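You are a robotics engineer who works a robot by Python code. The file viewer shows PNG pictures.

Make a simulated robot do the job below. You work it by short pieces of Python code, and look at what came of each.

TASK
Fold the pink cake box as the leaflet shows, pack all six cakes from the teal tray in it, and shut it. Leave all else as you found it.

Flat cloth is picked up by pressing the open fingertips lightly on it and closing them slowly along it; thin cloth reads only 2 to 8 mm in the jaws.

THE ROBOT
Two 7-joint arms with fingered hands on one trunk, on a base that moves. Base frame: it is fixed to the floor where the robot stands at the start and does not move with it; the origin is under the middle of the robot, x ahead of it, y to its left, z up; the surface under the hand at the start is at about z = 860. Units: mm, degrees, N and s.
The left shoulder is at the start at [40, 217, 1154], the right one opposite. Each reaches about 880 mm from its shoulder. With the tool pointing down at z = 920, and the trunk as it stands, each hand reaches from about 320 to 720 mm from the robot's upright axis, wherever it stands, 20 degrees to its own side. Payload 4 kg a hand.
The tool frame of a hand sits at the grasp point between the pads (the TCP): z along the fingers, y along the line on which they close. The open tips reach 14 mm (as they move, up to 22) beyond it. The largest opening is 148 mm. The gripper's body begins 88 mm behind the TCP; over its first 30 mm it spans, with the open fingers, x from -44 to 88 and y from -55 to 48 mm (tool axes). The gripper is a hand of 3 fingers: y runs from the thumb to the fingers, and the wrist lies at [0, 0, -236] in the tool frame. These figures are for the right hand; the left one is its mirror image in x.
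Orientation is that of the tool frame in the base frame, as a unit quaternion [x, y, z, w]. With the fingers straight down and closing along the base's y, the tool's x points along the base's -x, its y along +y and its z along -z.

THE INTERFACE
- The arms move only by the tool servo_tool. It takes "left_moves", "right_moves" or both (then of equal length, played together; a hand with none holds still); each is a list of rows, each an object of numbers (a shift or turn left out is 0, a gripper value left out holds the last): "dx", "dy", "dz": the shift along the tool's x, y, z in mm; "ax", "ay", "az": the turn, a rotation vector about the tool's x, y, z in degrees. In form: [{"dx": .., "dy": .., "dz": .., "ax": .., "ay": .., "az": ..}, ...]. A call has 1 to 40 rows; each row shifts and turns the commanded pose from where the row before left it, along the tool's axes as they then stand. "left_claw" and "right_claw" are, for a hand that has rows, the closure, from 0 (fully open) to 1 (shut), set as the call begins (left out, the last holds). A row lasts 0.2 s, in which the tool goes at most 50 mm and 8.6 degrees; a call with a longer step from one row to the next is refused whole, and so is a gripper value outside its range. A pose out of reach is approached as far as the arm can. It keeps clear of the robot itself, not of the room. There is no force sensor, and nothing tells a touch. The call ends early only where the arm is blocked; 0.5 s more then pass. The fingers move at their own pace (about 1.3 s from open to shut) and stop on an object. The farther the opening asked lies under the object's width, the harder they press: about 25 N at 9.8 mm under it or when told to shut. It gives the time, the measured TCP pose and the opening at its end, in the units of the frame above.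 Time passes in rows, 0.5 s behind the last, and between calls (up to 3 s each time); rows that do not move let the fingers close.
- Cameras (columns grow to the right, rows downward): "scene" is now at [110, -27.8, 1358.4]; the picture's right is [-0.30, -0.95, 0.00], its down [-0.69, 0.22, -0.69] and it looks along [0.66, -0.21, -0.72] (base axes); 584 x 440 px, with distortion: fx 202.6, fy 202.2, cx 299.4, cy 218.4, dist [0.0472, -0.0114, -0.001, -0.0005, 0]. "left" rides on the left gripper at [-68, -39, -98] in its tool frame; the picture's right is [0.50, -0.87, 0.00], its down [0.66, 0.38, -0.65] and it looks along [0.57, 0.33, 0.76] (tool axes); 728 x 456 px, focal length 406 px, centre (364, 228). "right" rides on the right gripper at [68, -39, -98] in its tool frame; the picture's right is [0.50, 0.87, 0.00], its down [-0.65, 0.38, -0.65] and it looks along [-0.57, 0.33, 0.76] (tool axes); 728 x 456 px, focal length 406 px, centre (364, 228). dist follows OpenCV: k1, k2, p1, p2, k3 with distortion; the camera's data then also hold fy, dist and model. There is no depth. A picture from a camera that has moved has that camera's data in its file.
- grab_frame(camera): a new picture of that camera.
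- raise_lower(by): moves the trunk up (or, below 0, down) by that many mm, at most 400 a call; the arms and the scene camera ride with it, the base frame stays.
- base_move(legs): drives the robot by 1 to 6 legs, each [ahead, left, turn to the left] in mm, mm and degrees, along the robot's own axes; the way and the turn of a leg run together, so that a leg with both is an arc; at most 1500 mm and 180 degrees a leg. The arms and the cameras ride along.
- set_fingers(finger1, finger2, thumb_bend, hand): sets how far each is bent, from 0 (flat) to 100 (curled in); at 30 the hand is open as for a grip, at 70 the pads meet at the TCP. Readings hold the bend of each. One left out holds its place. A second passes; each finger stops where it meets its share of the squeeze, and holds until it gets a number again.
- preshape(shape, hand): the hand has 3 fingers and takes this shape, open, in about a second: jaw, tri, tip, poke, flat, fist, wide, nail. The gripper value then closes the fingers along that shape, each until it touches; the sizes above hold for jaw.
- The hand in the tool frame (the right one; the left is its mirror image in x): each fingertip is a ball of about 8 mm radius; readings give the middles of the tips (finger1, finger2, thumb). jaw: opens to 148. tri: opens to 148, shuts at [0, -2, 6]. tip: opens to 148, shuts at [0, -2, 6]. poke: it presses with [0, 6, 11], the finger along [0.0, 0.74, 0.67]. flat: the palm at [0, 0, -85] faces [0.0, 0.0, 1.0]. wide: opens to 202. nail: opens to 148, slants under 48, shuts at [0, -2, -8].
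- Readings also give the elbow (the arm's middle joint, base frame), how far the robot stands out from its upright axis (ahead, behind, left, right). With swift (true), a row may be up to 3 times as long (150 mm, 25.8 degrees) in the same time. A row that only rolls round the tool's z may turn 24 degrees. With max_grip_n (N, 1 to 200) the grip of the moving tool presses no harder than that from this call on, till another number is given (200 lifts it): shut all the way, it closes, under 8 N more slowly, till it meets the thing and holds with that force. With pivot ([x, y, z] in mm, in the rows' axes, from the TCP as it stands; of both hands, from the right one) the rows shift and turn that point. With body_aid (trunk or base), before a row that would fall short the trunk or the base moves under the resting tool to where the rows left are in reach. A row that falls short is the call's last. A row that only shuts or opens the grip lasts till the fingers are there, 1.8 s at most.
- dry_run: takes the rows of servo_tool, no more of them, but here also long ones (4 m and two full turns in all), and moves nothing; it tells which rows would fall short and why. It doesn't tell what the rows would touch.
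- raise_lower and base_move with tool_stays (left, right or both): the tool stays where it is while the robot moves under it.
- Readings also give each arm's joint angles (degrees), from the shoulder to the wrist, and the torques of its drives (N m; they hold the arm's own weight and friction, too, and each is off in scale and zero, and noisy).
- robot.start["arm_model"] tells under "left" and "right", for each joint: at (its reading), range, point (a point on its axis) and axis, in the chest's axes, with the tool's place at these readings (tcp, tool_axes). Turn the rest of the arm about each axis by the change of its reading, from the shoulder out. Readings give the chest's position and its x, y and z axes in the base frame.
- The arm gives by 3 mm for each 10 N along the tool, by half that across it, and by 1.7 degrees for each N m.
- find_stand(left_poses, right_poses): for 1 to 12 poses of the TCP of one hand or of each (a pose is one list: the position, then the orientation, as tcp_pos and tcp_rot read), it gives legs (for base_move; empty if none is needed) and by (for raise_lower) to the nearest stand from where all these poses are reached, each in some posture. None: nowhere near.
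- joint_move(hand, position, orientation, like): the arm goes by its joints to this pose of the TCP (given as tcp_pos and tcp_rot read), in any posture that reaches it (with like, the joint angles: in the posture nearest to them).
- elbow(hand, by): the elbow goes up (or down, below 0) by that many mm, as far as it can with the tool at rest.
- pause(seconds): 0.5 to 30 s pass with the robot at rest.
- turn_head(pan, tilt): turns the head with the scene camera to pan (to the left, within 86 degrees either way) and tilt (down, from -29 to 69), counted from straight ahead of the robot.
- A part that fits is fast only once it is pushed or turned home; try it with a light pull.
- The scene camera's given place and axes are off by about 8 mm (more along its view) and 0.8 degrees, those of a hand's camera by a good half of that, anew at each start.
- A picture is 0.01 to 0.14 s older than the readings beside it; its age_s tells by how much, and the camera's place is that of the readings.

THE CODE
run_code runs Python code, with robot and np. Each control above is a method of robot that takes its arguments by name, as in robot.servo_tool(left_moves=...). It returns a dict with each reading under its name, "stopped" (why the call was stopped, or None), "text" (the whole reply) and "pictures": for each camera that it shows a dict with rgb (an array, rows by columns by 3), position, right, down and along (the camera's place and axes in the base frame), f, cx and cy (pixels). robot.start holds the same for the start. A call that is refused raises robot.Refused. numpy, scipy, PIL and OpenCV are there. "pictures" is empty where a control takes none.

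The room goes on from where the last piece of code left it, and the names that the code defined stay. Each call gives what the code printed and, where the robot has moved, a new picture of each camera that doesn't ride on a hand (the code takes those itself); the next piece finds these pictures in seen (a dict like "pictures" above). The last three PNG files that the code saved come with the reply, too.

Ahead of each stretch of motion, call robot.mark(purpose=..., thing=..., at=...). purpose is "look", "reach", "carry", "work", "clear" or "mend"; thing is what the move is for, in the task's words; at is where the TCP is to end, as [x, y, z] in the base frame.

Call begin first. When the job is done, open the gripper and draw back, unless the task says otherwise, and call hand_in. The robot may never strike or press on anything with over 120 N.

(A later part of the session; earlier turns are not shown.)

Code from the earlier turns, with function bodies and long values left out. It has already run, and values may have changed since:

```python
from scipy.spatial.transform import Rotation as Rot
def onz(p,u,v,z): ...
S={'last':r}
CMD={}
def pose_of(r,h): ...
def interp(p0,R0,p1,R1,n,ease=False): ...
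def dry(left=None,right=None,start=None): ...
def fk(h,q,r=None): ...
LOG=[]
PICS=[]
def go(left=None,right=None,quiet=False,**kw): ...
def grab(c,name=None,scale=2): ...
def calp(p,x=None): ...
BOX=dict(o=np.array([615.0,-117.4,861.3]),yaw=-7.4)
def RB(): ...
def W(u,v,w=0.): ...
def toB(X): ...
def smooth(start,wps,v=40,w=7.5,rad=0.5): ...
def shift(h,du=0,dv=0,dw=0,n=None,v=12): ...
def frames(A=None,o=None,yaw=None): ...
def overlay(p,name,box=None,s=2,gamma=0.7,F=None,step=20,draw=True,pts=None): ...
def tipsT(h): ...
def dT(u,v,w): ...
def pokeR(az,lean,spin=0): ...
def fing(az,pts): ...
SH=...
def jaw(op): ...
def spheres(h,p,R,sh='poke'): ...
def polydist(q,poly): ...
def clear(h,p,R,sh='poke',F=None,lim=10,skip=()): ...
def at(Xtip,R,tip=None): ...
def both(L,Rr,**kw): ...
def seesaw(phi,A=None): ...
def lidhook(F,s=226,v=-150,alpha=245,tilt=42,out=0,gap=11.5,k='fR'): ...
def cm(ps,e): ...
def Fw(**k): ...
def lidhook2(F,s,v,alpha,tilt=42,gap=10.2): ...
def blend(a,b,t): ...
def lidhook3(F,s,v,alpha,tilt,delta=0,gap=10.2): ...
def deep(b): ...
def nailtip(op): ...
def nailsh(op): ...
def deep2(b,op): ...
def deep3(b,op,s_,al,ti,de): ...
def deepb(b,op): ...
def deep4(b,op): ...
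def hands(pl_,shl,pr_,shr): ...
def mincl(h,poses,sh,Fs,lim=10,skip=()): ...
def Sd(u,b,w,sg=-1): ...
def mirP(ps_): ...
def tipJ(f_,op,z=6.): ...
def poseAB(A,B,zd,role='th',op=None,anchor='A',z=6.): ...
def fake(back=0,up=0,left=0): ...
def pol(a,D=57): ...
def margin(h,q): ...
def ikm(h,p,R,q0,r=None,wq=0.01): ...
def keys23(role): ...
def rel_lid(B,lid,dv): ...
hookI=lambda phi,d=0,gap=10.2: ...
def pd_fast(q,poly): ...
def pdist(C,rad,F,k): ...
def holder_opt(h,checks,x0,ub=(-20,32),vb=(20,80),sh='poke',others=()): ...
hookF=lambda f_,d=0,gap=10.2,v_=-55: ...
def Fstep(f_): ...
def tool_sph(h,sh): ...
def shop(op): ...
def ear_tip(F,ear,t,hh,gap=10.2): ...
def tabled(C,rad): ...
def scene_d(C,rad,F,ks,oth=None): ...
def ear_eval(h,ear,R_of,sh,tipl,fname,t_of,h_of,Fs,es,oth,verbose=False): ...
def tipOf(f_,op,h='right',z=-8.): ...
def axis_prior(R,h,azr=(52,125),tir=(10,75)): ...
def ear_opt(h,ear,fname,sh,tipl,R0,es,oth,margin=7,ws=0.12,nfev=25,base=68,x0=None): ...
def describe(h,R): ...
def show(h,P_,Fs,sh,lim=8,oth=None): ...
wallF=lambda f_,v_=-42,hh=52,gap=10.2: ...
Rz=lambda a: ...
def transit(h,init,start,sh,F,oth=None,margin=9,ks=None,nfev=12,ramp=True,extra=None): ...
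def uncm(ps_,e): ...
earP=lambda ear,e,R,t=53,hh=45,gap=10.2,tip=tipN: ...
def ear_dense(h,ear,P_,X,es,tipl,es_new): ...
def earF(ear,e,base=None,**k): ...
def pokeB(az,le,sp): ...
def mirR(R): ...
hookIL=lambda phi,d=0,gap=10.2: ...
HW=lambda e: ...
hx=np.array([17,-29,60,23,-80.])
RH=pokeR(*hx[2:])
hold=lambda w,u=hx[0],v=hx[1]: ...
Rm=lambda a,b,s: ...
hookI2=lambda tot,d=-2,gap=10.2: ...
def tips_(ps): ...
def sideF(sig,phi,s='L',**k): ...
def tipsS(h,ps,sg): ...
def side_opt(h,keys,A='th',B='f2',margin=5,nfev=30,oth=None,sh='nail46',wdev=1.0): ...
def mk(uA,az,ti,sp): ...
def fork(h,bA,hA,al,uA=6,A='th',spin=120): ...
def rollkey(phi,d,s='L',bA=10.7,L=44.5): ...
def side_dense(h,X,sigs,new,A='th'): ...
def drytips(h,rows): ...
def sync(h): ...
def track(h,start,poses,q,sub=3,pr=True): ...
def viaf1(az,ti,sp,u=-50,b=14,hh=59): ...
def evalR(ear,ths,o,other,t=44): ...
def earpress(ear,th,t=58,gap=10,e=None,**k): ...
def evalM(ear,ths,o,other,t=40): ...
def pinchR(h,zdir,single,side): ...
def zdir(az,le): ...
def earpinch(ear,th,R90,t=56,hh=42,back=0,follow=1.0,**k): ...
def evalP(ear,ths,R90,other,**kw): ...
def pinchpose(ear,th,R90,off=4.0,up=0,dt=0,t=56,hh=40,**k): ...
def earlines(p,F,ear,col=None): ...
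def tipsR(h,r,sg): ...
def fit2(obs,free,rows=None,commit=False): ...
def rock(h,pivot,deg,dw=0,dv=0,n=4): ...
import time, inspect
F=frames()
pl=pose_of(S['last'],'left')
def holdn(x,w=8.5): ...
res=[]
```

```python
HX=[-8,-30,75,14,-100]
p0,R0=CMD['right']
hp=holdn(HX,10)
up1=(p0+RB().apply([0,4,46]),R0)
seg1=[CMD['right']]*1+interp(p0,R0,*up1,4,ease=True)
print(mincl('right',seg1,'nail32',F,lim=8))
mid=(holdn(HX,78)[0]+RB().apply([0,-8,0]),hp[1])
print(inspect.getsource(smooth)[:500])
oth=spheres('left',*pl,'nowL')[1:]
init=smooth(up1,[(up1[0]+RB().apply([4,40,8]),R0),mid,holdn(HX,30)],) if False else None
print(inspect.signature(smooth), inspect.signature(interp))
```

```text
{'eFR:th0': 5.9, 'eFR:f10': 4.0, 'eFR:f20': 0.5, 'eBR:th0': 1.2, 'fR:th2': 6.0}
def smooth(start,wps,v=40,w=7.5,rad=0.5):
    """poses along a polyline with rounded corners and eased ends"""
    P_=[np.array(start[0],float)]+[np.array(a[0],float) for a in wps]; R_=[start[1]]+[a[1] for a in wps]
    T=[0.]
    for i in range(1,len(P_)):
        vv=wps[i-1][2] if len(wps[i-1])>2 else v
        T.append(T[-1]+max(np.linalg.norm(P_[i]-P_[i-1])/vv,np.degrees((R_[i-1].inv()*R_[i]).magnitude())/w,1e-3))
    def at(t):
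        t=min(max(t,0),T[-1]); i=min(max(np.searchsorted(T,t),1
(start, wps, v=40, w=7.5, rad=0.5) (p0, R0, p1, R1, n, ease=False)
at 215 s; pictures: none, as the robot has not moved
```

```python
up1=(p0+RB().apply([-7,5,46]),R0)
seg1=[CMD['right']]*1+interp(p0,R0,*up1,4,ease=True)
print(mincl('right',seg1,'nail32',F,lim=12))
def Rmid(Ra,Rb,s): return Ra*Rot.from_rotvec((Ra.inv()*Rb).as_rotvec()*s)
init=smooth(up1,[(up1[0]+RB().apply([4,42,4]),Rmid(R0,hp[1],0.4),30),(holdn(HX,62)[0]+RB().apply([0,-6,0]),hp[1],30),holdn(HX,24)+(20,)],v=30)
seg2=transit('right',init,up1,'nail0',F,oth=oth,margin=13)
print([toB(a[0]).round().tolist() for a in seg2])
print(mincl('right',seg2[:3],'nail32',F,lim=12))
seg2b=seg2+interp(*seg2[-1],*holdn(HX,13),2)
dry(right=seg1+seg2b+[holdn(HX,0)])
track('right',CMD['right'],[up1,seg2[-1],holdn(HX,0)],S['last']['right_joint angles']);
```

```text
{'eFR:th0': 4.8, 'eFR:f10': 3.5, 'eFR:f20': 0.5, 'eBR:th0': 2.0, 'eBR:th1': 8.7, 'fR:th2': 9.9}
rows 6 max 29 6.1 {'fR': (5.0, 'palm', 2)}
[[-30.0, -97.0, 78.0], [-25.0, -69.0, 77.0], [-15.0, -46.0, 63.0], [-8.0, -33.0, 45.0], [-8.0, -30.0, 26.0], [-7.0, -28.0, 16.0]]
{'eFR:f10': 8.5, 'fR:th1': 7.8, 'fR:th2': 5.7, 'fR:palm': 5.5}
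every row is in reach
right fingertips at the last pose, as now bent (base frame): [[425.0, -159.0, 863.0], [428.0, -139.0, 867.0], [436.0, -157.0, 865.0]]
(93, 29, -122) [69, 35, -55, 88, -123, 114, 34] 0.0 [ 188. -487. 1055.]
(75, 14, -100) [71, 21, -67, 88, -140, 111, 43] 0.0 [ 233. -411. 1047.]
(75, 14, -100) [68, 21, -67, 87, -141, 109, 43] 0.0 [ 229. -409. 1033.]
at 215 s; pictures: scene
```

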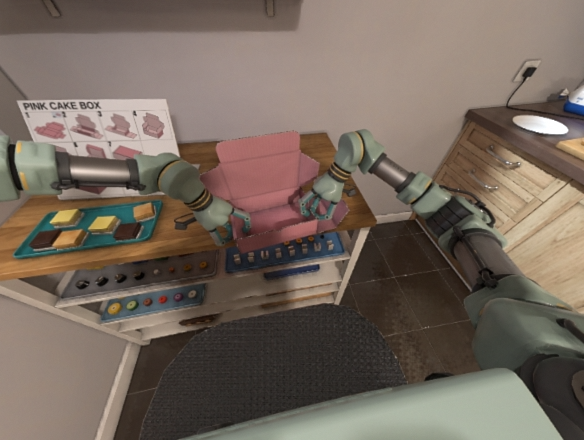

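```python
up1=(p0+RB().apply([-12,5,46]),R0)
seg1=[CMD['right']]*1+interp(p0,R0,*up1,4,ease=True)
print(mincl('right',seg1,'nail32',F,lim=12))
init=smooth(up1,[(up1[0]+RB().apply([-2,42,4]),Rmid(R0,hp[1],0.4),30),(holdn(HX,58)[0]+RB().apply([-10,-4,0]),hp[1],30),holdn(HX,24)+(20,)],v=30)
seg2=transit('right',init,up1,'nail0',F,oth=oth,margin=14)
print([toB(a[0]).round().tolist() for a in seg2]); print(mincl('right',seg2[:3],'nail32',F,lim=12))
robot.mark(purpose='clear',thing='pink cake box, right front ear',at=up1[0].round().tolist())
r=go(right=seg1,right_claw=0.78)
robot.mark(purpose='reach',thing='pink cake box floor (to hold it down)',at=holdn(HX,8)[0].round().tolist())
seg2b=seg2+interp(*seg2[-1],*holdn(HX,13),2)
r=go(right=seg2b,right_claw=1.0,max_grip_n=25)
print(tipsR('right',r,-1), r['right_joint torques'],tipsR('left',r,1))
i=grab('right'); overlay(PICS[-1],'a.png',None,2,draw=False,step=50)
```

```text
{'eFR:th0': 4.8, 'eFR:f10': 3.5, 'eFR:f20': 0.5, 'eBR:th0': 2.0, 'eBR:th1': 8.5}
rows 6 max 29 5.6 {}
[[-37.0, -97.0, 78.0], [-35.0, -69.0, 77.0], [-25.0, -47.0, 62.0], [-16.0, -32.0, 44.0], [-10.0, -29.0, 25.0], [-7.0, -28.0, 16.0]]
{'eFR:th0': 10.9, 'eFR:f10': 8.5, 'fR:th2': 11.9, 'fR:palm': 11.7, 'F:f10': 11.6, 'F:f11': 10.7}
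left [421.9  -9.  879. ] err [-0.1 -1.2  2.9] [-0.4 -0.1  0. ] w 0.7 bend [78.0, 61.0, 59.0] q [107, 31, -125, 101, -85, 53, 82]
right [ 403.  -235.   938.7] err [-0.3  1.9  0.5] [ 0.2 -0.  -0.1] w 32.2 bend [66.0, 65.0, 55.0] q [67, 35, -53, 92, -125, 115, 36]
left [422.   -8.9 879. ] err [-0.  -1.1  2.9] [-0.5 -0.   0. ] w 0.7 bend [78.0, 61.0, 59.0] q [107, 31, -125, 101, -85, 53, 82]
right [ 430.5 -152.1  868.6] err [-0.8  1.1  2. ] [ 0.2 -0.  -0.3] w 0.1 bend [75.0, 75.0, 64.0] q [70, 22, -67, 90, -141, 110, 45]
[[-12.9, -83.5, 13.9], [-8.8, -92.7, 16.5], [-2.3, -84.2, 15.6]] [20.98, 0.29, 7.38, 2.08, -0.02, -0.35, 0.09] [[-19.9, 11.3, 31.5], [-17.3, -25.7, 27.5], [-5.4, 11.3, 27.9]]
pic right 204
at 220 s; pictures: scene, a.png
```

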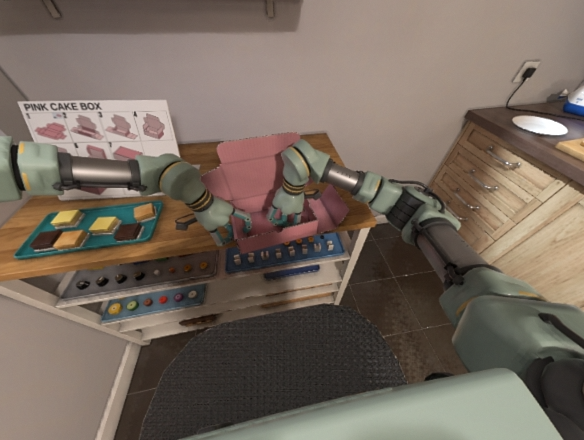

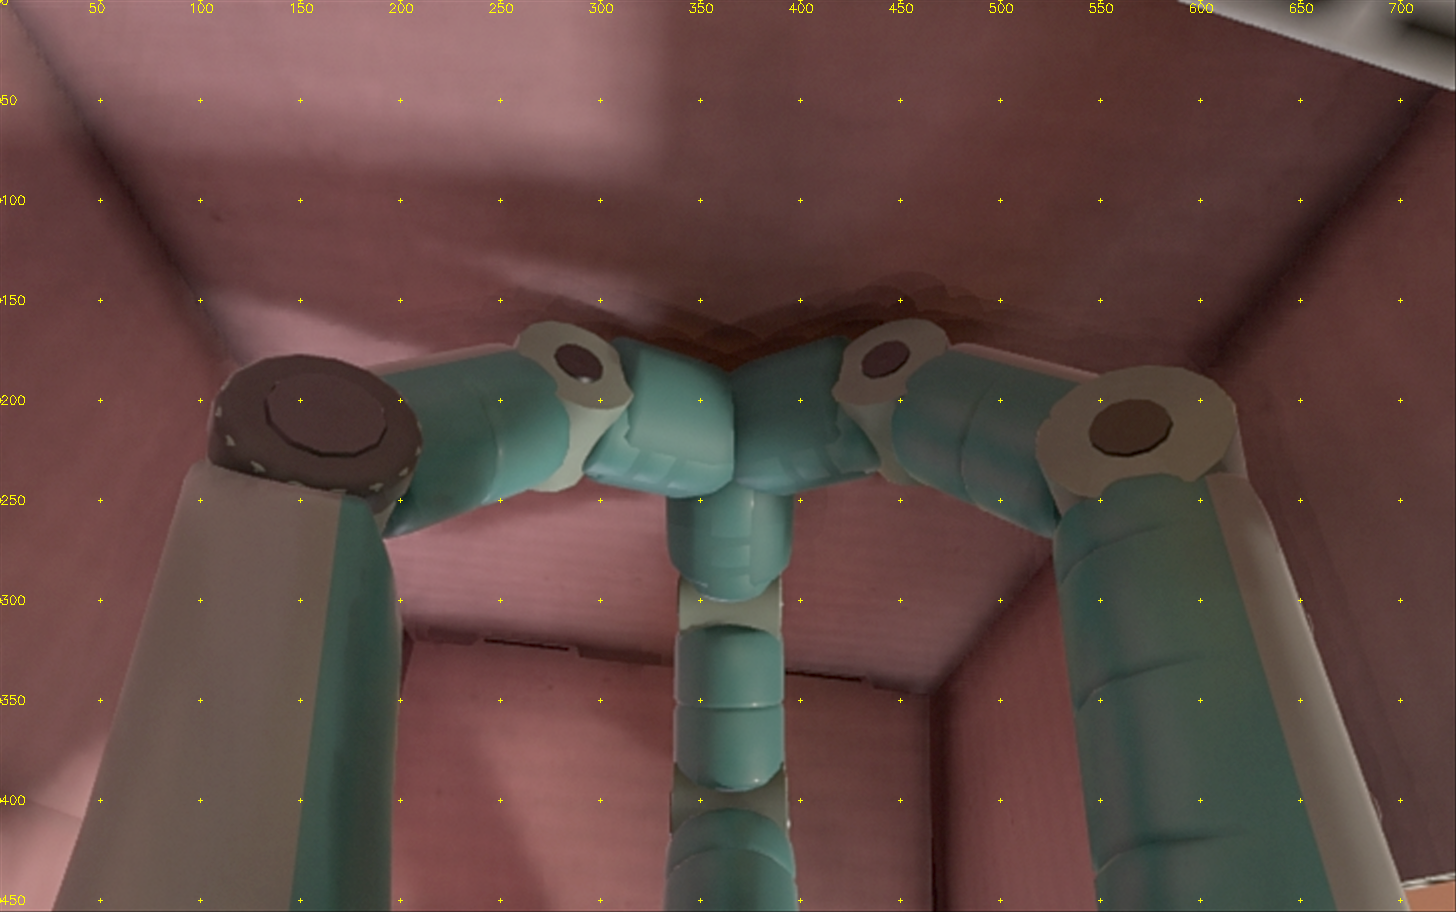

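```python
overlay(PICS[204],'a.png',(190,295,345,355),12,draw=False,step=10,gamma=0.6)
overlay(PICS[204],'b.png',(385,310,485,370),14,draw=False,step=10,gamma=0.5)
```

```text
at 220 s; pictures: a.png, b.png
```

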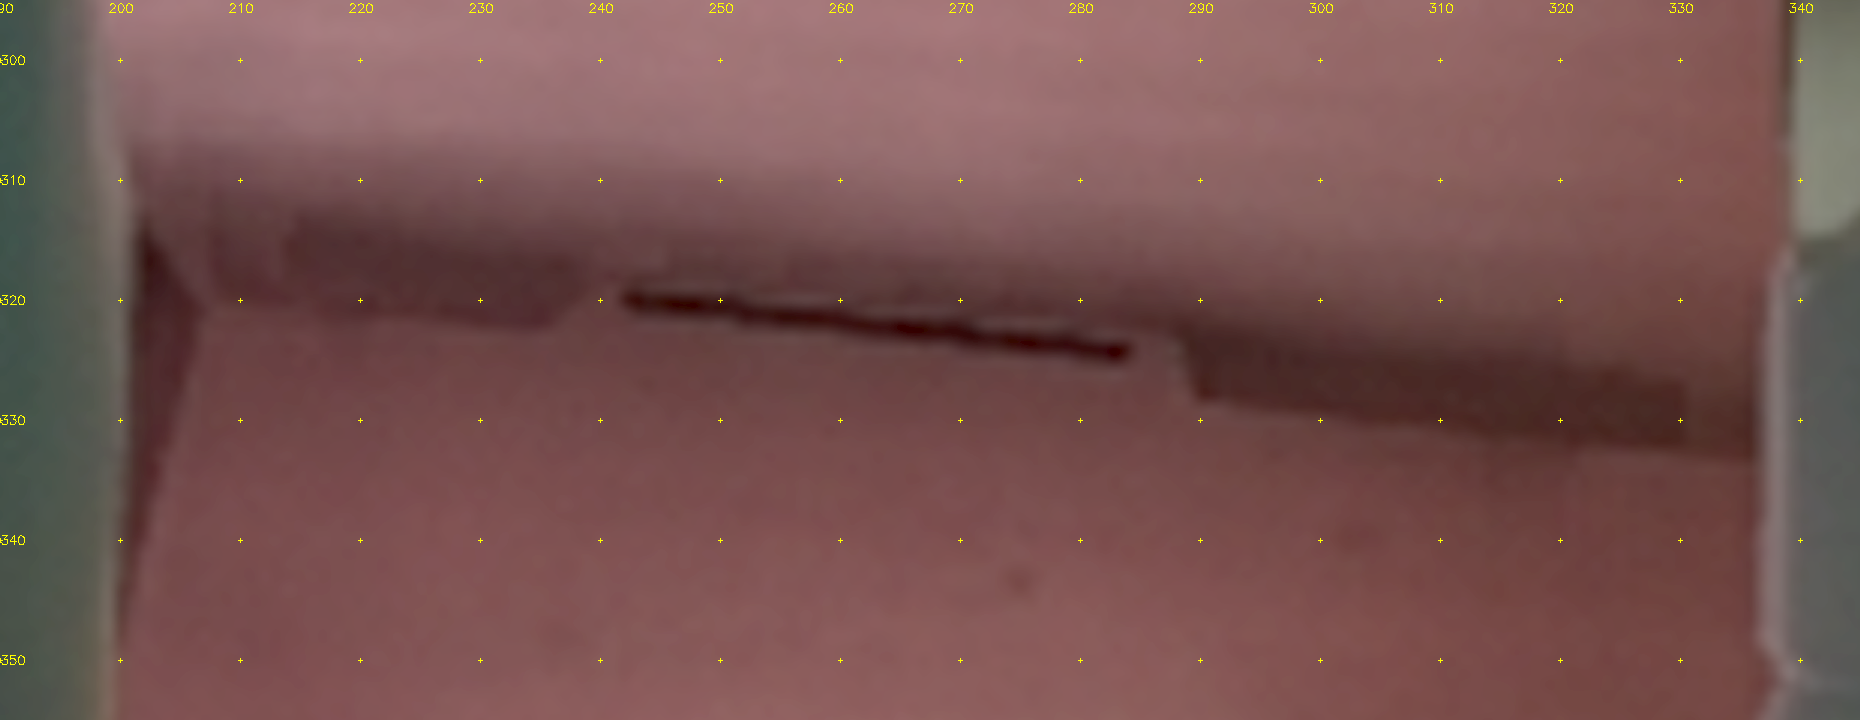

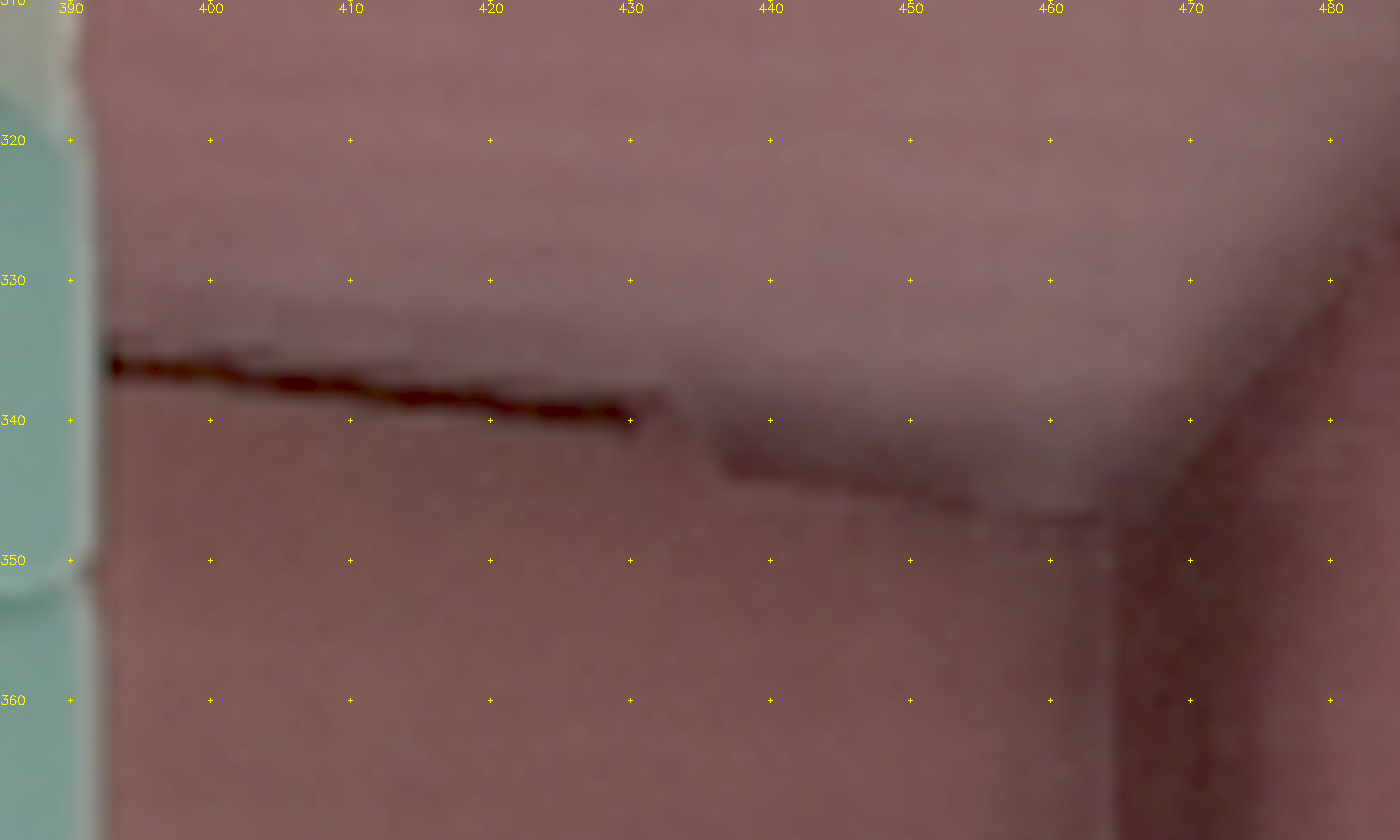

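```python
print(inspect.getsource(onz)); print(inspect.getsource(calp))
pc=calp(PICS[204])
for px in [(242,320),(284,324.5),(393,336.3),(431,339.7),(207,321),(236,322.5),(290,328),(336,333),(437,344),(464,347.5),(201,313)]:
    print(px,toB(onz(pc,px,861.8)).round(1))
overlay(PICS[204],'a.png',None,2,draw=True,step=50)
```

```text
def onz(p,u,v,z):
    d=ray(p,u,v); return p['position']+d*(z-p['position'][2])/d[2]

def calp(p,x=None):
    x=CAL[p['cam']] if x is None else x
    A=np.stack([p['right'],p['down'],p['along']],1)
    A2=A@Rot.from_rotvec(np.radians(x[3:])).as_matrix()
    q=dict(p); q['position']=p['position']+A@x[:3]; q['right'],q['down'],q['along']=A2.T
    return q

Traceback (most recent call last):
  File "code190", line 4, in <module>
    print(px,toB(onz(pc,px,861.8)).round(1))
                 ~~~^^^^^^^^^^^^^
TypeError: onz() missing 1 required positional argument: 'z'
at 220 s; pictures: none, as the robot has not moved
```

```python
for px in [(242,320),(284,324.5),(393,336.3),(431,339.7),(207,321),(236,322.5),(290,328),(336,333),(437,344),(464,347.5),(201,313)]:
    print(px,toB(onz(pc,*px,861.8)).round(1))
overlay(PICS[204],'a.png',None,2,draw=True,step=50)
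print(toB(pc['position']))
pc3=calp(PICS[203])
for px in [(266.5,275),(295,274),(360,128.5),(452,127.5),(360,134),(452,133)]: print(px,toB(onz(pc3,*px,861.8)).round(1))
```

```text
(242, 320) [54.3 99.   0. ]
(284, 324.5) [30.2 98.8  0. ]
(393, 336.3) [-32.7  98.2   0. ]
(431, 339.7) [-54.5  96.9   0. ]
(207, 321) [ 76.1 106.8   0. ]
(236, 322.5) [ 58.6 104.    0. ]
(290, 328) [ 27.  103.2   0. ]
(336, 333) [1.00e-01 1.03e+02 0.00e+00]
(437, 344) [-59.3 102.7   0. ]
(464, 347.5) [-75.6 103.5   0. ]
(201, 313) [76.8 95.3  0. ]
[  -3.85111985 -126.24573485   85.50557494]
(266.5, 275) [ 54.  105.2   0. ]
(295, 274) [ 29.7 102.7   0. ]
(360, 128.5) [ -21.9 -110.7    0. ]
(452, 127.5) [ -54.  -111.3    0. ]
(360, 134) [ -22.  -107.3    0. ]
(452, 133) [ -54.8 -107.8    0. ]
at 220 s; pictures: a.png
```

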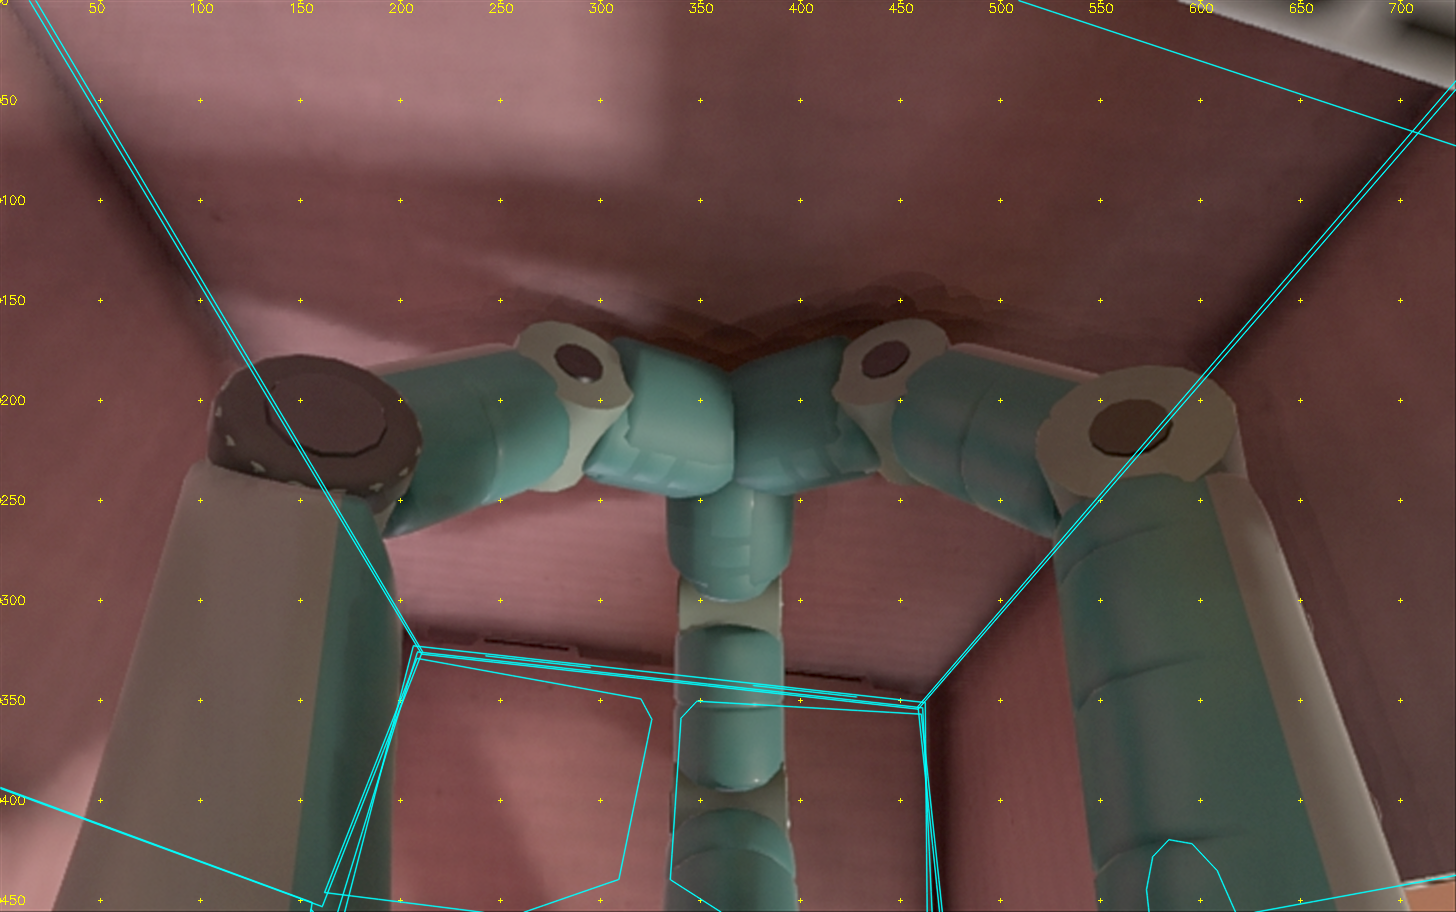

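```python
robot.mark(purpose='work',thing='pink cake box floor (hold it down)',at=holdn(HX,-5)[0].round().tolist())
r=go(right=interp(*CMD['right'],*holdn(HX,-5),3,ease=True))
print(tipsR('right',r,-1), r['right_joint torques'],r['right_fingertips'])
grab('right'); overlay(PICS[-1],'a.png',(180,280,500,400),5,draw=False,step=20,gamma=0.6)
```

```text
left [422.   -7.9 879.5] err [-0.  -0.1  3.4] [-0.4 -0.2  0.1] w 0.6 bend [78.0, 61.0, 59.0] q [106, 31, -125, 101, -85, 53, 82]
right [ 430.1 -152.2  863.7] err [-1.2  1.  15.1] [ 0.1 -0.4 -0.3] w 0.1 bend [76.0, 75.0, 64.0] q [69, 21, -67, 89, -142, 111, 44]
[[-12.9, -83.7, 9.8], [-9.3, -92.7, 11.6], [-2.8, -84.1, 10.7]] [8.12, -0.04, -2.39, -0.8, -0.93, -0.54, -0.06] [[4.5, 1.9, -9.2], [-5.3, 2.4, -8.6], [-0.3, -7.1, -9.3]]
pic right 205
at 221 s; pictures: scene, a.png
```

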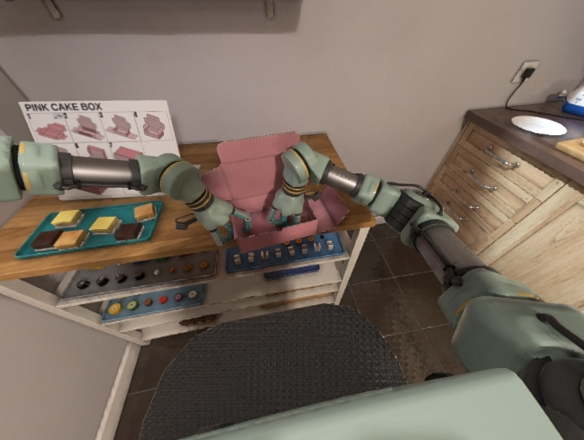

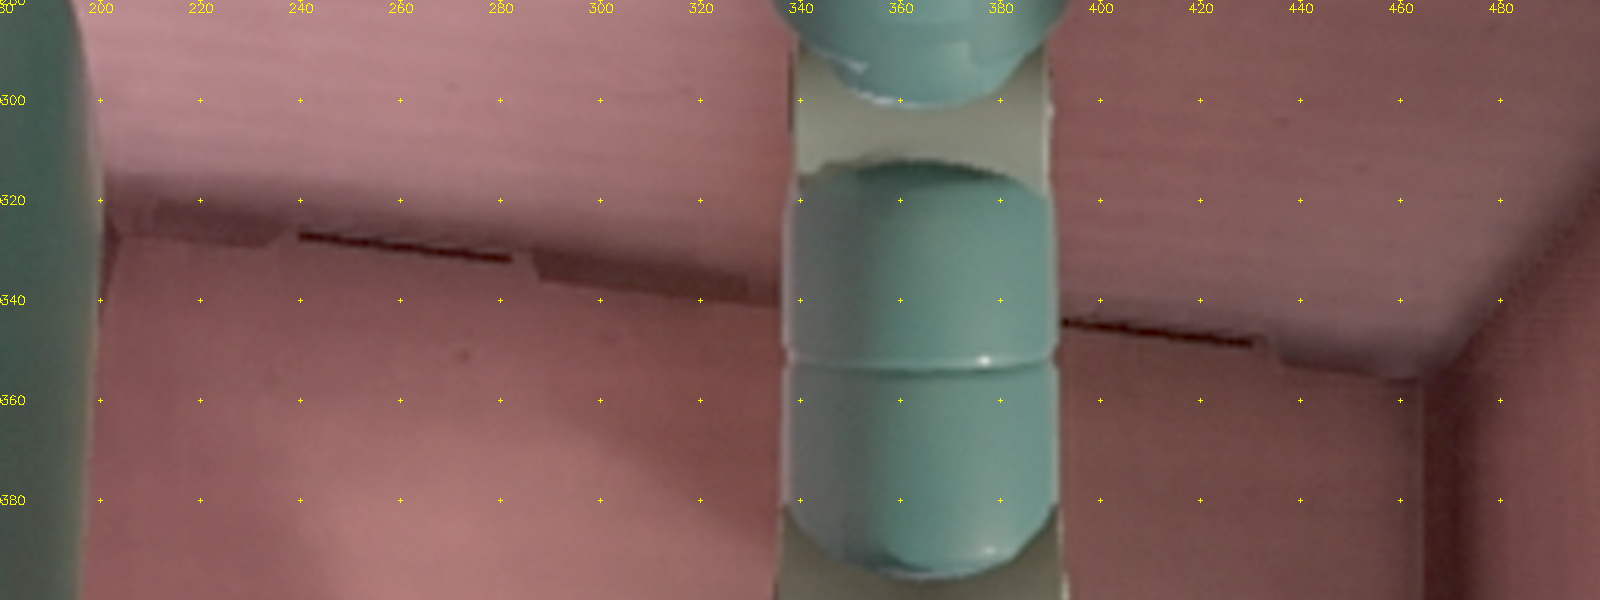

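```python
L0=CMD['left']
ps=shift('left',0,22,10,n=5)
robot.mark(purpose='work',thing='pink cake box, left inner wall (press out against the ears)',at=ps[-1][0].round().tolist())
r=go(left=ps)
print(tipsR('left',r,1), r['left_joint torques'],r['left_fingertips'])
print(tipsR('right',r,-1))
grab('right'); overlay(PICS[-1],'a.png',(180,280,500,456),5,draw=False,step=20,gamma=0.6)
grab('left'); overlay(PICS[-1],'b.png',None,2,draw=False,step=50)
```

```text
left [419.3  10.2 888.7] err [-2.6 -4.   2.6] [-0.3 -0.1 -0.3] w 0.1 bend [78.0, 50.0, 94.0] q [108, 34, -125, 102, -85, 54, 79]
right [ 430.2 -152.1  863.5] err [-1.1  1.1 14.9] [-0.1 -0.4 -0.3] w 0.1 bend [76.0, 75.0, 64.0] q [69, 21, -67, 89, -142, 111, 44]
[[-24.2, 28.3, 43.6], [-16.4, -25.9, 31.2], [-9.0, 29.4, 39.9]] [12.5, 1.16, 3.2, -1.0, -0.5, 0.85, 0.08] [[-5.5, 3.3, -18.6], [39.7, 20.0, 10.1], [0.1, -11.0, -15.5]]
[[-12.8, -83.8, 9.6], [-9.2, -92.8, 11.4], [-2.7, -84.2, 10.5]]
pic right 206
pic left 207
at 223 s; pictures: scene, a.png, b.png
```

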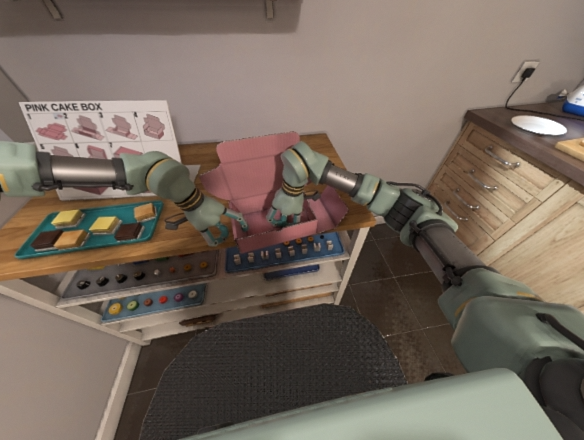

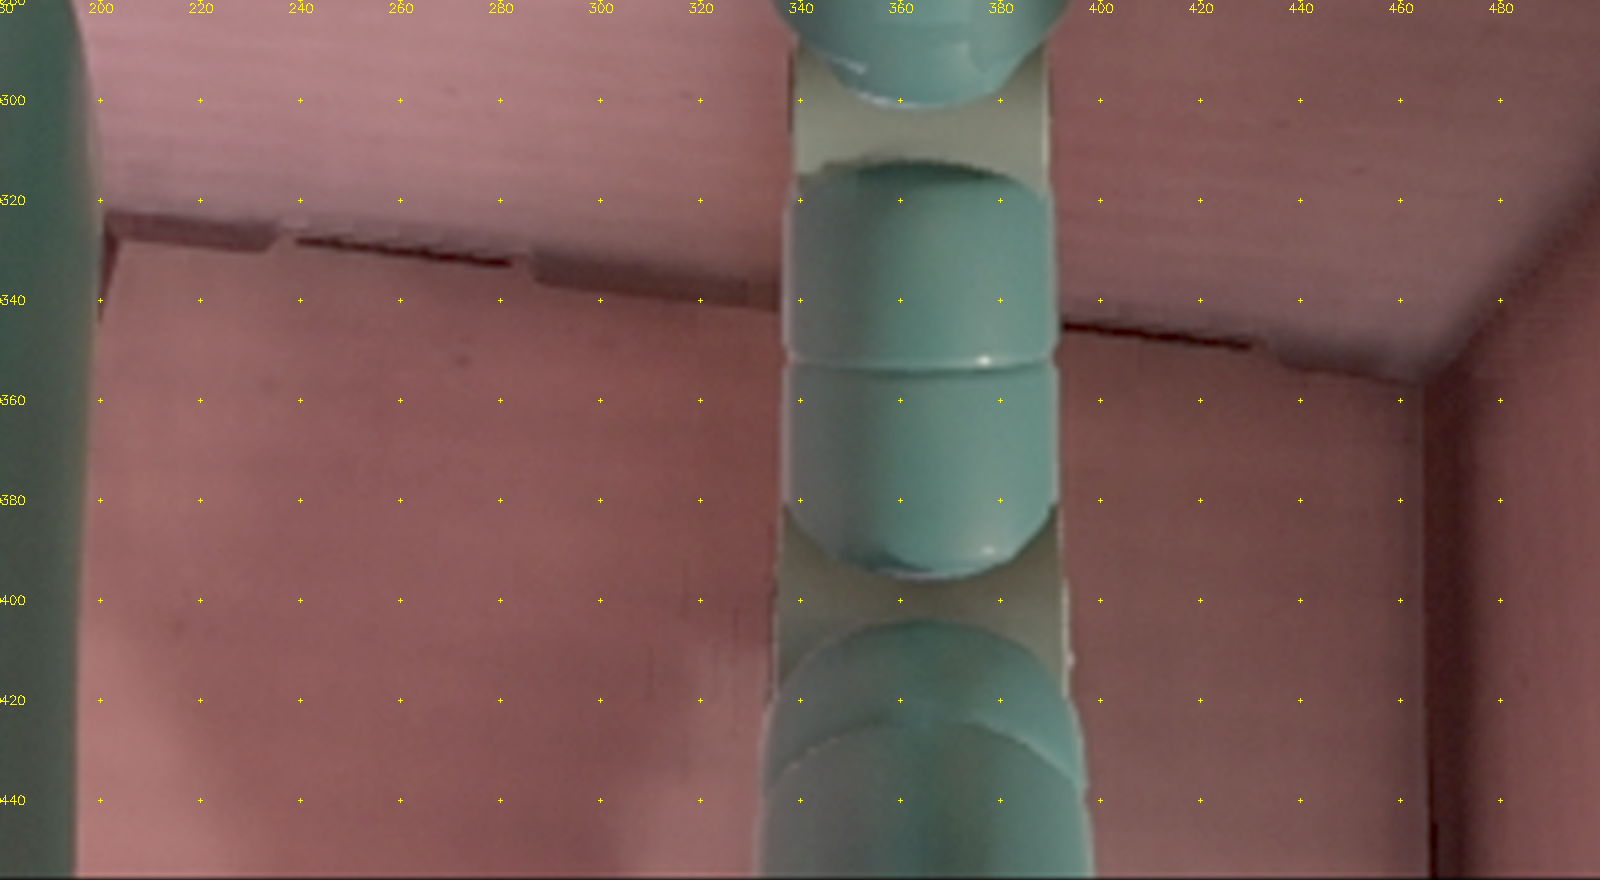

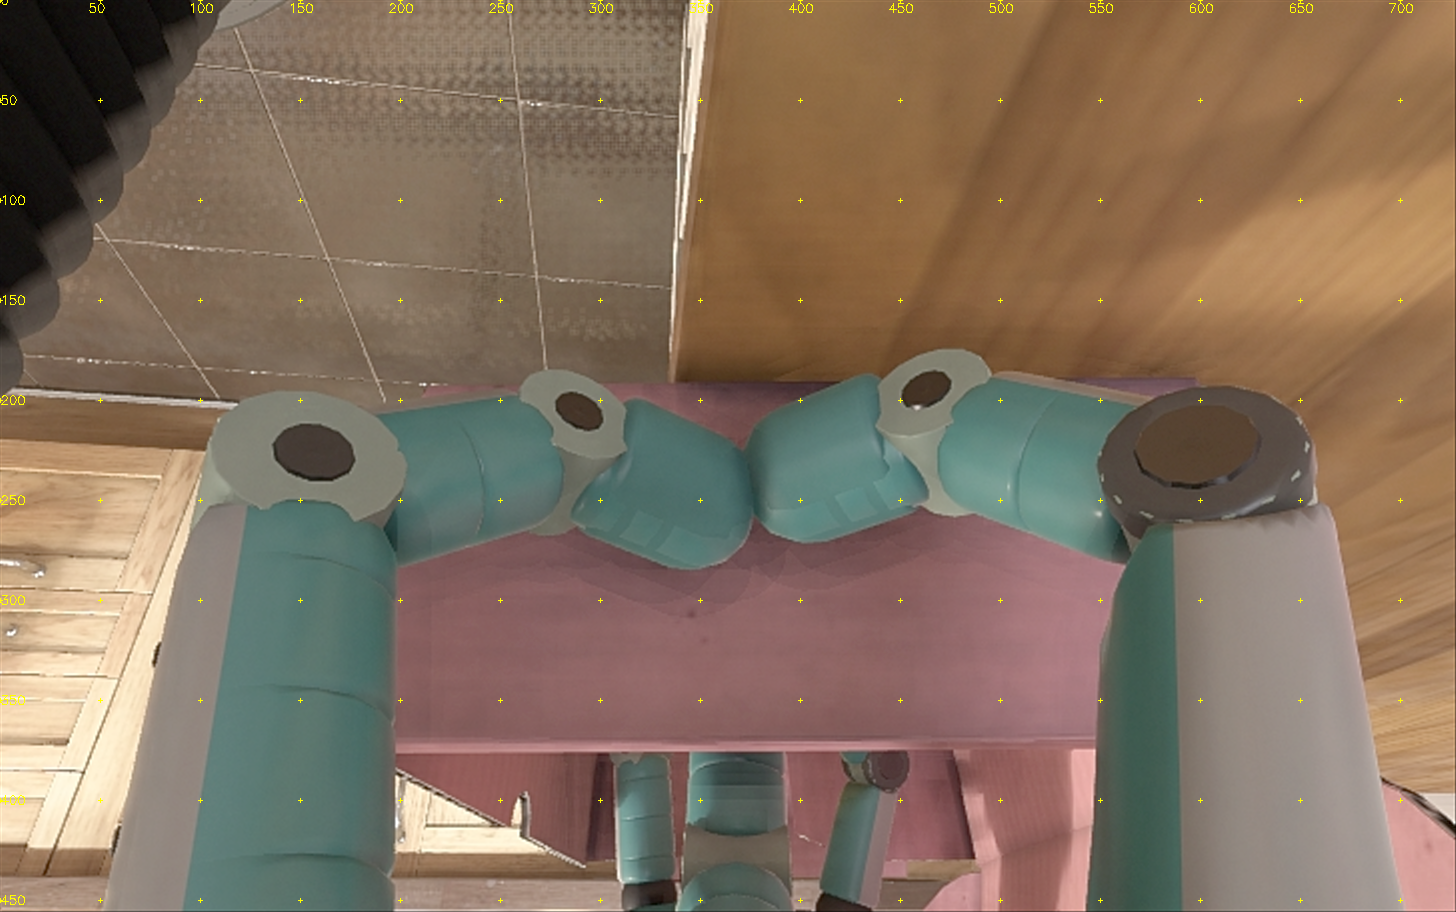

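```python
def jacF(h,r,X):
    q=np.array(r[h+'_joint angles'],float); p,R=fk(h,q)[:2]; loc=R.inv().apply(X-p) if hasattr(R,'inv') else None
    J=[]
    for j in range(7):
        q2=q.copy(); q2[j]+=0.1; p2,R2=fk(h,q2)[:2]; J.append((p2+R2.apply(loc)-X)/np.radians(0.1)/1000)
    return np.array(J)
def force(h,r0,r1,X=None):
    X=pose_of(r1,h)[0] if X is None else X
    J=jacF(h,r1,X); dt=np.array(r1[h+'_joint torques'])-np.array(r0[h+'_joint torques'])
    w=np.array([.3,.3,.5,.5,1.5,1.5,1.5]); f_=np.linalg.lstsq(J*w[:,None],dt*w,rcond=None)[0]
    print(h,'pushes with (box frame)',RB().inv().apply(f_).round(1),'res',(dt-J@f_).round(2)); return f_
force('right',LOG[-3],LOG[-2]); force('left',LOG[-2],LOG[-1]); force('right',LOG[-2],LOG[-1]);
for r_ in LOG[-14:]: print(r_['t'],r_['left_bend'],r_['left_width'],r_['left_fingertips'][1],r_['left_joint torques'])
```

```text
right pushes with (box frame) [  4.9   4.1 -30.3] res [ 1.06 -0.27 -0.76  0.64 -0.1   0.02 -0.16]
left pushes with (box frame) [2.4 5.6 0.5] res [ 0.47  0.54 -0.17  0.75 -0.11 -0.09  0.12]
right pushes with (box frame) [ 1.2 -1.2 -0.8] res [-1.28  0.81  0.68 -0.02  0.07 -0.06  0.02]
197.5 [62.0, 62.0, 50.0] 46.9 [25.9, 15.2, -8.7] [10.5, -1.84, 3.76, -0.31, -0.17, 0.32, 0.02]
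199.4 [61.0, 65.0, 51.0] 44.7 [25.1, 14.3, -12.4] [-0.69, -3.93, -5.94, 1.43, -1.13, 1.07, -0.15]
201.0 [62.0, 60.0, 51.0] 49.5 [28.1, 17.2, -3.6] [10.63, -2.84, 4.28, 0.36, -0.21, 0.06, 0.12]
204.3 [62.0, 63.0, 51.0] 43.3 [25.0, 14.9, -9.3] [12.09, -1.37, 6.6, -0.23, 0.07, -0.14, 0.05]
206.2 [62.0, 62.0, 51.0] 46.6 [26.4, 15.4, -8.0] [12.31, -0.94, 6.1, -0.61, 0.02, -0.11, 0.05]
207.6 [62.0, 62.0, 51.0] 47.6 [27.3, 15.9, -7.9] [11.63, -1.01, 4.18, -0.56, -0.2, 0.3, 0.06]
209.5 [62.0, 62.0, 51.0] 47.0 [26.2, 15.4, -8.6] [12.9, -0.08, 4.4, -0.85, -0.23, 0.31, 0.03]
211.3 [67.0, 64.0, 54.0] 35.1 [23.2, 13.0, -7.6] [14.28, 0.13, 5.4, -0.62, -0.08, 0.01, -0.03]
212.5 [76.0, 64.0, 56.0] 27.0 [23.2, 14.7, -8.1] [12.73, -0.61, 5.87, -0.38, -0.01, -0.03, -0.16]
213.9 [78.0, 64.0, 57.0] 25.8 [22.6, 15.2, -7.1] [12.74, -0.94, 6.39, -0.53, 0.2, -0.19, -0.16]
217.9 [78.0, 61.0, 59.0] 0.7 [23.6, 15.1, -1.5] [11.75, -1.46, 4.44, -0.03, -0.18, 0.06, 0.04]
220.0 [78.0, 61.0, 59.0] 0.7 [23.6, 15.1, -1.5] [11.82, -1.16, 4.49, -0.78, -0.22, 0.14, -0.04]
221.0 [78.0, 61.0, 59.0] 0.6 [24.6, 13.6, -0.4] [11.38, -1.68, 4.96, -0.12, 0.37, 0.44, -0.06]
222.6 [78.0, 50.0, 94.0] 0.1 [39.7, 20.0, 10.1] [12.5, 1.16, 3.2, -1.0, -0.5, 0.85, 0.08]
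at 223 s; pictures: none, as the robot has not moved
```

```python
import linecache,re
ks=sorted([k for k in linecache.cache if k.startswith('code')],key=lambda k:int(k[4:]))
print(len(ks))
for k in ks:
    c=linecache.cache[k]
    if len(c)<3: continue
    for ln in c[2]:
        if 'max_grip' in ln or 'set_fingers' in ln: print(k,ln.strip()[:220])
```

```text
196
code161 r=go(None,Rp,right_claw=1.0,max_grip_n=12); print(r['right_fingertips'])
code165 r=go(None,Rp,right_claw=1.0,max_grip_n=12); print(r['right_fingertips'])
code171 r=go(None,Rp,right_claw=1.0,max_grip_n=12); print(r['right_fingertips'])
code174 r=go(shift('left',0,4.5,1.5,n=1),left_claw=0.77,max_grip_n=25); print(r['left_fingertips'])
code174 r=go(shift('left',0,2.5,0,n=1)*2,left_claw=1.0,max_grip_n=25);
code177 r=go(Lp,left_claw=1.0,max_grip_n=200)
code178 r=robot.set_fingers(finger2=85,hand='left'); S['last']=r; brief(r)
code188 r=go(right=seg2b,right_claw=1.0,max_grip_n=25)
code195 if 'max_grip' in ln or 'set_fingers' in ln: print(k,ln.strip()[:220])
at 223 s; pictures: none, as the robot has not moved
```

```python
seenw={}
for r_ in LOG:
    for h in ('left','right'):
        if r_.get(h+'_shape') in('nail',) and r_[h+'_width']>48: seenw[(h,round(r_[h+'_width']/4)*4)]=(r_[h+'_fingertips'],r_[h+'_bend'])
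for k,v_ in sorted(seenw.items()): print(k,v_)
F=frames()
def lefttilt(ti,b=-25,w=28,u=-14,az=-90): return at(W(u,116+b,w),pokeB(az,ti,120),np.array([24.5,14.5,-2.]))
for ti in (18,28,35,42):
    ps=lefttilt(ti); print(ti,clear('left',*ps,'nowL',F=F,lim=10), toB(ps[0]+ps[1].apply([-3,-5,-16])).round(0))
print(S['last']['left_joint angles'])
track('left',CMD['left'],[lefttilt(28),lefttilt(35),lefttilt(42)],S['last']['left_joint angles']);
def forkR(op,le,sp,u=-10,b=-28,az=90,wl=10):
    r_=op/2+8; R=pokeB(az,le,sp); tp=np.array([fing(a,[(r_,6)])[0] for a in (-90,30,150)]); X=toB(BOX['o']+R.apply(tp)); lead=np.argsort(-X[:,1])[:2]
    p=W(u-X[lead,0].mean(),116+b-X[lead,1].mean(),wl-X[:,2].min()); return (p,R),(X[lead,2]-X[:,2].min()+wl).round()
for op in (56,74):
  for sp in (-60,-180):
    for le in (10,16):
      for b in (-28,-14):
        ps,wt=forkR(op,le,sp,b=b); print(op,sp,le,b,wt,hands(lefttilt(35,b=-25 if b<-20 else -15),'nowL',ps,jaw(op)),clear('right',*ps,jaw(op),F=F,lim=14,skip=('iL','sL','oL','base','eFL','eBL')))
```

```text
('left', 48) ([[-26.3, 15.7, -9.1], [28.1, 17.2, -3.6], [0.5, -30.1, -8.0]], [62.0, 60.0, 51.0])
('left', 144) ([[-69.2, 40.3, 7.0], [68.6, 40.3, 6.3], [0.2, -80.0, 7.1]], [31.0, 31.0, 31.0])
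('right', 64) ([[28.5, 16.6, -6.3], [-31.1, 16.8, -3.0], [0.1, -46.5, 5.2]], [59.0, 57.0, 49.0])
18 {'eFL:th0': 4.1, 'eFL:f10': 7.6, 'eBL:th0': 6.0, 'oL:th0': 0.9, 'oL:f10': 5.0, 'iL:f20': -3.9} [-11. 127.  31.]
28 {'base:f10': 6.0, 'eFL:th0': 3.4, 'eFL:f10': 4.7, 'eBL:th0': 5.2, 'oL:th0': 0.5, 'oL:f10': 2.4, 'iL:f20': -3.9, 'table:f10': 7.3} [-11. 127.  25.]
35 {'base:f10': 1.4, 'eFL:th0': 2.3, 'eFL:f10': 2.0, 'eBL:th0': 4.1, 'oL:th0': -0.5, 'oL:f10': -0.2, 'iL:f20': -3.8, 'table:th0': 9.0, 'table:th1': 9.0, 'table:f10': 4.6} [-11. 127.  20.]
42 {'base:th0': 6.6, 'base:f10': -2.8, 'eFL:th0': 0.7, 'eFL:f10': 0.0, 'eBL:th0': 2.6, 'oL:th0': -1.9, 'oL:th1': 10.0, 'oL:f10': -3.2, 'sL:f21': 9.7, 'sL:f22': 8.9, 'iL:f20': -3.8, 'iL:f21': 8.0, 'iL:f22': 9.0, 'table:th0': 3.4, 'table:th1': 3.4, 'table:f10': 3.2} [-11. 125.  16.]
[108.0, 33.7, -125.1, 102.1, -84.8, 54.1, 79.0]
(-90, 28, 120) [101, 36, -120, 99, -81, 47, 75] 0.0 [ 296.  322. 1195.]
(-90, 35, 120) [96, 40, -116, 99, -77, 44, 69] 0.0 [ 287.  343. 1170.]
(-90, 42, 120) [90, 44, -111, 99, -72, 41, 62] 0.0 [ 278.  360. 1143.]
56 -60 10 -28 [19. 19.] (11.9, 'f20', 'f20') {'F:f21': 11.4, 'F:f22': 11.4, 'lid:cam': -17.3, 'tuck:wrist': -1.9, 'table:th0': 12.6, 'table:f10': 3.2}
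56 -60 10 -14 [19. 19.] (11.7, 'f20', 'f20') {'F:f21': 11.4, 'F:f22': 11.4, 'lid:cam': -17.3, 'tuck:wrist': -1.9, 'table:th0': 12.6, 'table:f10': 3.2}
56 -60 16 -28 [25. 25.] (10.8, 'f20', 'f20') {'F:f21': 12.8, 'F:f22': 12.8, 'lid:cam': -16.6, 'tuck:wrist': -1.5, 'table:f10': 3.2}
56 -60 16 -14 [25. 25.] (10.6, 'f20', 'f20') {'F:f21': 12.8, 'F:f22': 12.8, 'lid:cam': -16.6, 'tuck:wrist': -1.5, 'table:f10': 3.2}
56 -180 10 -28 [19. 19.] (11.9, 'f20', 'f10') {'F:f11': 11.4, 'F:f12': 11.4, 'tuck:wrist': -1.9, 'table:th0': 3.2, 'table:f20': 12.6}
56 -180 10 -14 [19. 19.] (11.7, 'f20', 'f10') {'F:f11': 11.4, 'F:f12': 11.4, 'tuck:wrist': -1.9, 'table:th0': 3.2, 'table:f20': 12.6}
56 -180 16 -28 [25. 25.] (10.8, 'f20', 'f10') {'F:f11': 12.8, 'F:f12': 12.8, 'tuck:wrist': -1.5, 'table:th0': 3.2}
56 -180 16 -14 [25. 25.] (10.6, 'f20', 'f10') {'F:f11': 12.8, 'F:f12': 12.8, 'tuck:wrist': -1.5, 'table:th0': 3.2}
74 -60 10 -28 [22. 22.] (18.9, 'f20', 'f20') {'F:f20': 13.0, 'F:f21': 10.5, 'F:f22': 10.5, 'lid:cam': -17.6, 'tuck:wrist': -2.2, 'table:f10': 3.2}
74 -60 10 -14 [22. 22.] (18.8, 'f20', 'f20') {'F:f20': 13.0, 'F:f21': 10.5, 'F:f22': 10.5, 'lid:cam': -17.6, 'tuck:wrist': -2.2, 'table:f10': 3.2}
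74 -60 16 -28 [29. 29.] (18.5, 'f20', 'f20') {'F:f20': 13.4, 'F:f21': 11.3, 'F:f22': 13.0, 'lid:cam': -17.0, 'tuck:wrist': -2.0, 'table:f10': 3.2}
74 -60 16 -14 [29. 29.] (18.3, 'f20', 'f20') {'F:f20': 13.4, 'F:f21': 11.3, 'F:f22': 13.0, 'lid:cam': -17.0, 'tuck:wrist': -2.0, 'table:f10': 3.2}
74 -180 10 -28 [22. 22.] (18.9, 'f20', 'f10') {'F:f10': 13.0, 'F:f11': 10.5, 'F:f12': 10.5, 'tuck:wrist': -2.2, 'table:th0': 3.2}
74 -180 10 -14 [22. 22.] (18.8, 'f20', 'f10') {'F:f10': 13.0, 'F:f11': 10.5, 'F:f12': 10.5, 'tuck:wrist': -2.2, 'table:th0': 3.2}
74 -180 16 -28 [29. 29.] (18.5, 'f20', 'f10') {'F:f10': 13.4, 'F:f11': 11.3, 'F:f12': 13.0, 'tuck:wrist': -2.0, 'table:th0': 3.2}
74 -180 16 -14 [29. 29.] (18.3, 'f20', 'f10') {'F:f10': 13.4, 'F:f11': 11.3, 'F:f12': 13.0, 'tuck:wrist': -2.0, 'table:th0': 3.2}
at 223 s; pictures: none, as the robot has not moved
```

```python
OUT=np.array([-2.7,-3.9,-17.])
def leftback(b=10.5,w=25,u=-11,ti=28): return at(W(u,116+b,w)-np.array([0.5,-0.7,2.5]),pokeB(-90,ti,120),OUT)
Lb=leftback(); print(toB(Lb[0]).round(1),toB(CMD['left'][0]).round(1))
Lp=interp(*CMD['left'],*Lb,5,ease=True)
def forkR2(op,le,az,u=-10,b=-28,wl=11):
    best=None
    for sp in np.arange(-215,-140,1.):
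        R=pokeB(az,le,sp); X=RB().inv().apply(R.apply([fing(a,[(op/2+8,6)])[0] for a in (30,150)]))
        if best is None or abs(X[0,1]-X[1,1])<best[0]: best=(abs(X[0,1]-X[1,1]),sp)
    return forkR(op,le,best[1],u,b,az,wl)+(best[1],)
for az,le in ((90,12),(60,14),(50,14),(45,16)):
    ps,wt,sp=forkR2(66,le,az,b=-14); print(az,le,sp,wt,hands(Lb,'nowL',ps,jaw(66)),clear('right',*ps,jaw(66),F=F,lim=20,skip=('iL','sL','oL','base','eFL','eBL')),ikm('right',*ps,[70,21,-67,88,-80,110,40])[0].round())
```

```text
[-13.5 115.4   9.5] [-16.  139.4  24.3]
90 12 -180.0 [24. 24.] (16.6, 'f20', 'f10') {'F:f10': 15.2, 'F:f11': 11.7, 'F:f12': 11.7, 'tuck:wrist': -2.2, 'table:th0': 4.2, 'table:f20': 17.0} [  79.    6.  -78.   76. -131.  105.  117.]
60 14 -149.0 [28. 19.] (14.5, 'f10', 'f10') {'F:f10': 12.7, 'F:f11': 4.4, 'F:f12': 4.4, 'table:th0': 4.2, 'table:f10': 18.0} [  76.    8.  -76.   85. -139.  105.  122.]
50 14 -141.0 [17. 28.] (12.4, 'f10', 'f10') {'F:f10': 12.3, 'F:f11': 3.0, 'F:f12': 3.0, 'table:th0': 4.2, 'table:f10': 16.3} [  77.    9.  -78.   87. -140.  104.  127.]
45 16 -141.0 [18. 30.] (10.0, 'f10', 'f10') {'F:f10': 12.4, 'F:f11': 2.2, 'F:f12': 2.2, 'table:th0': 4.2, 'table:f10': 17.0} [  77.   10.  -78.   90. -142.  102.  134.]
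at 223 s; pictures: none, as the robot has not moved
```

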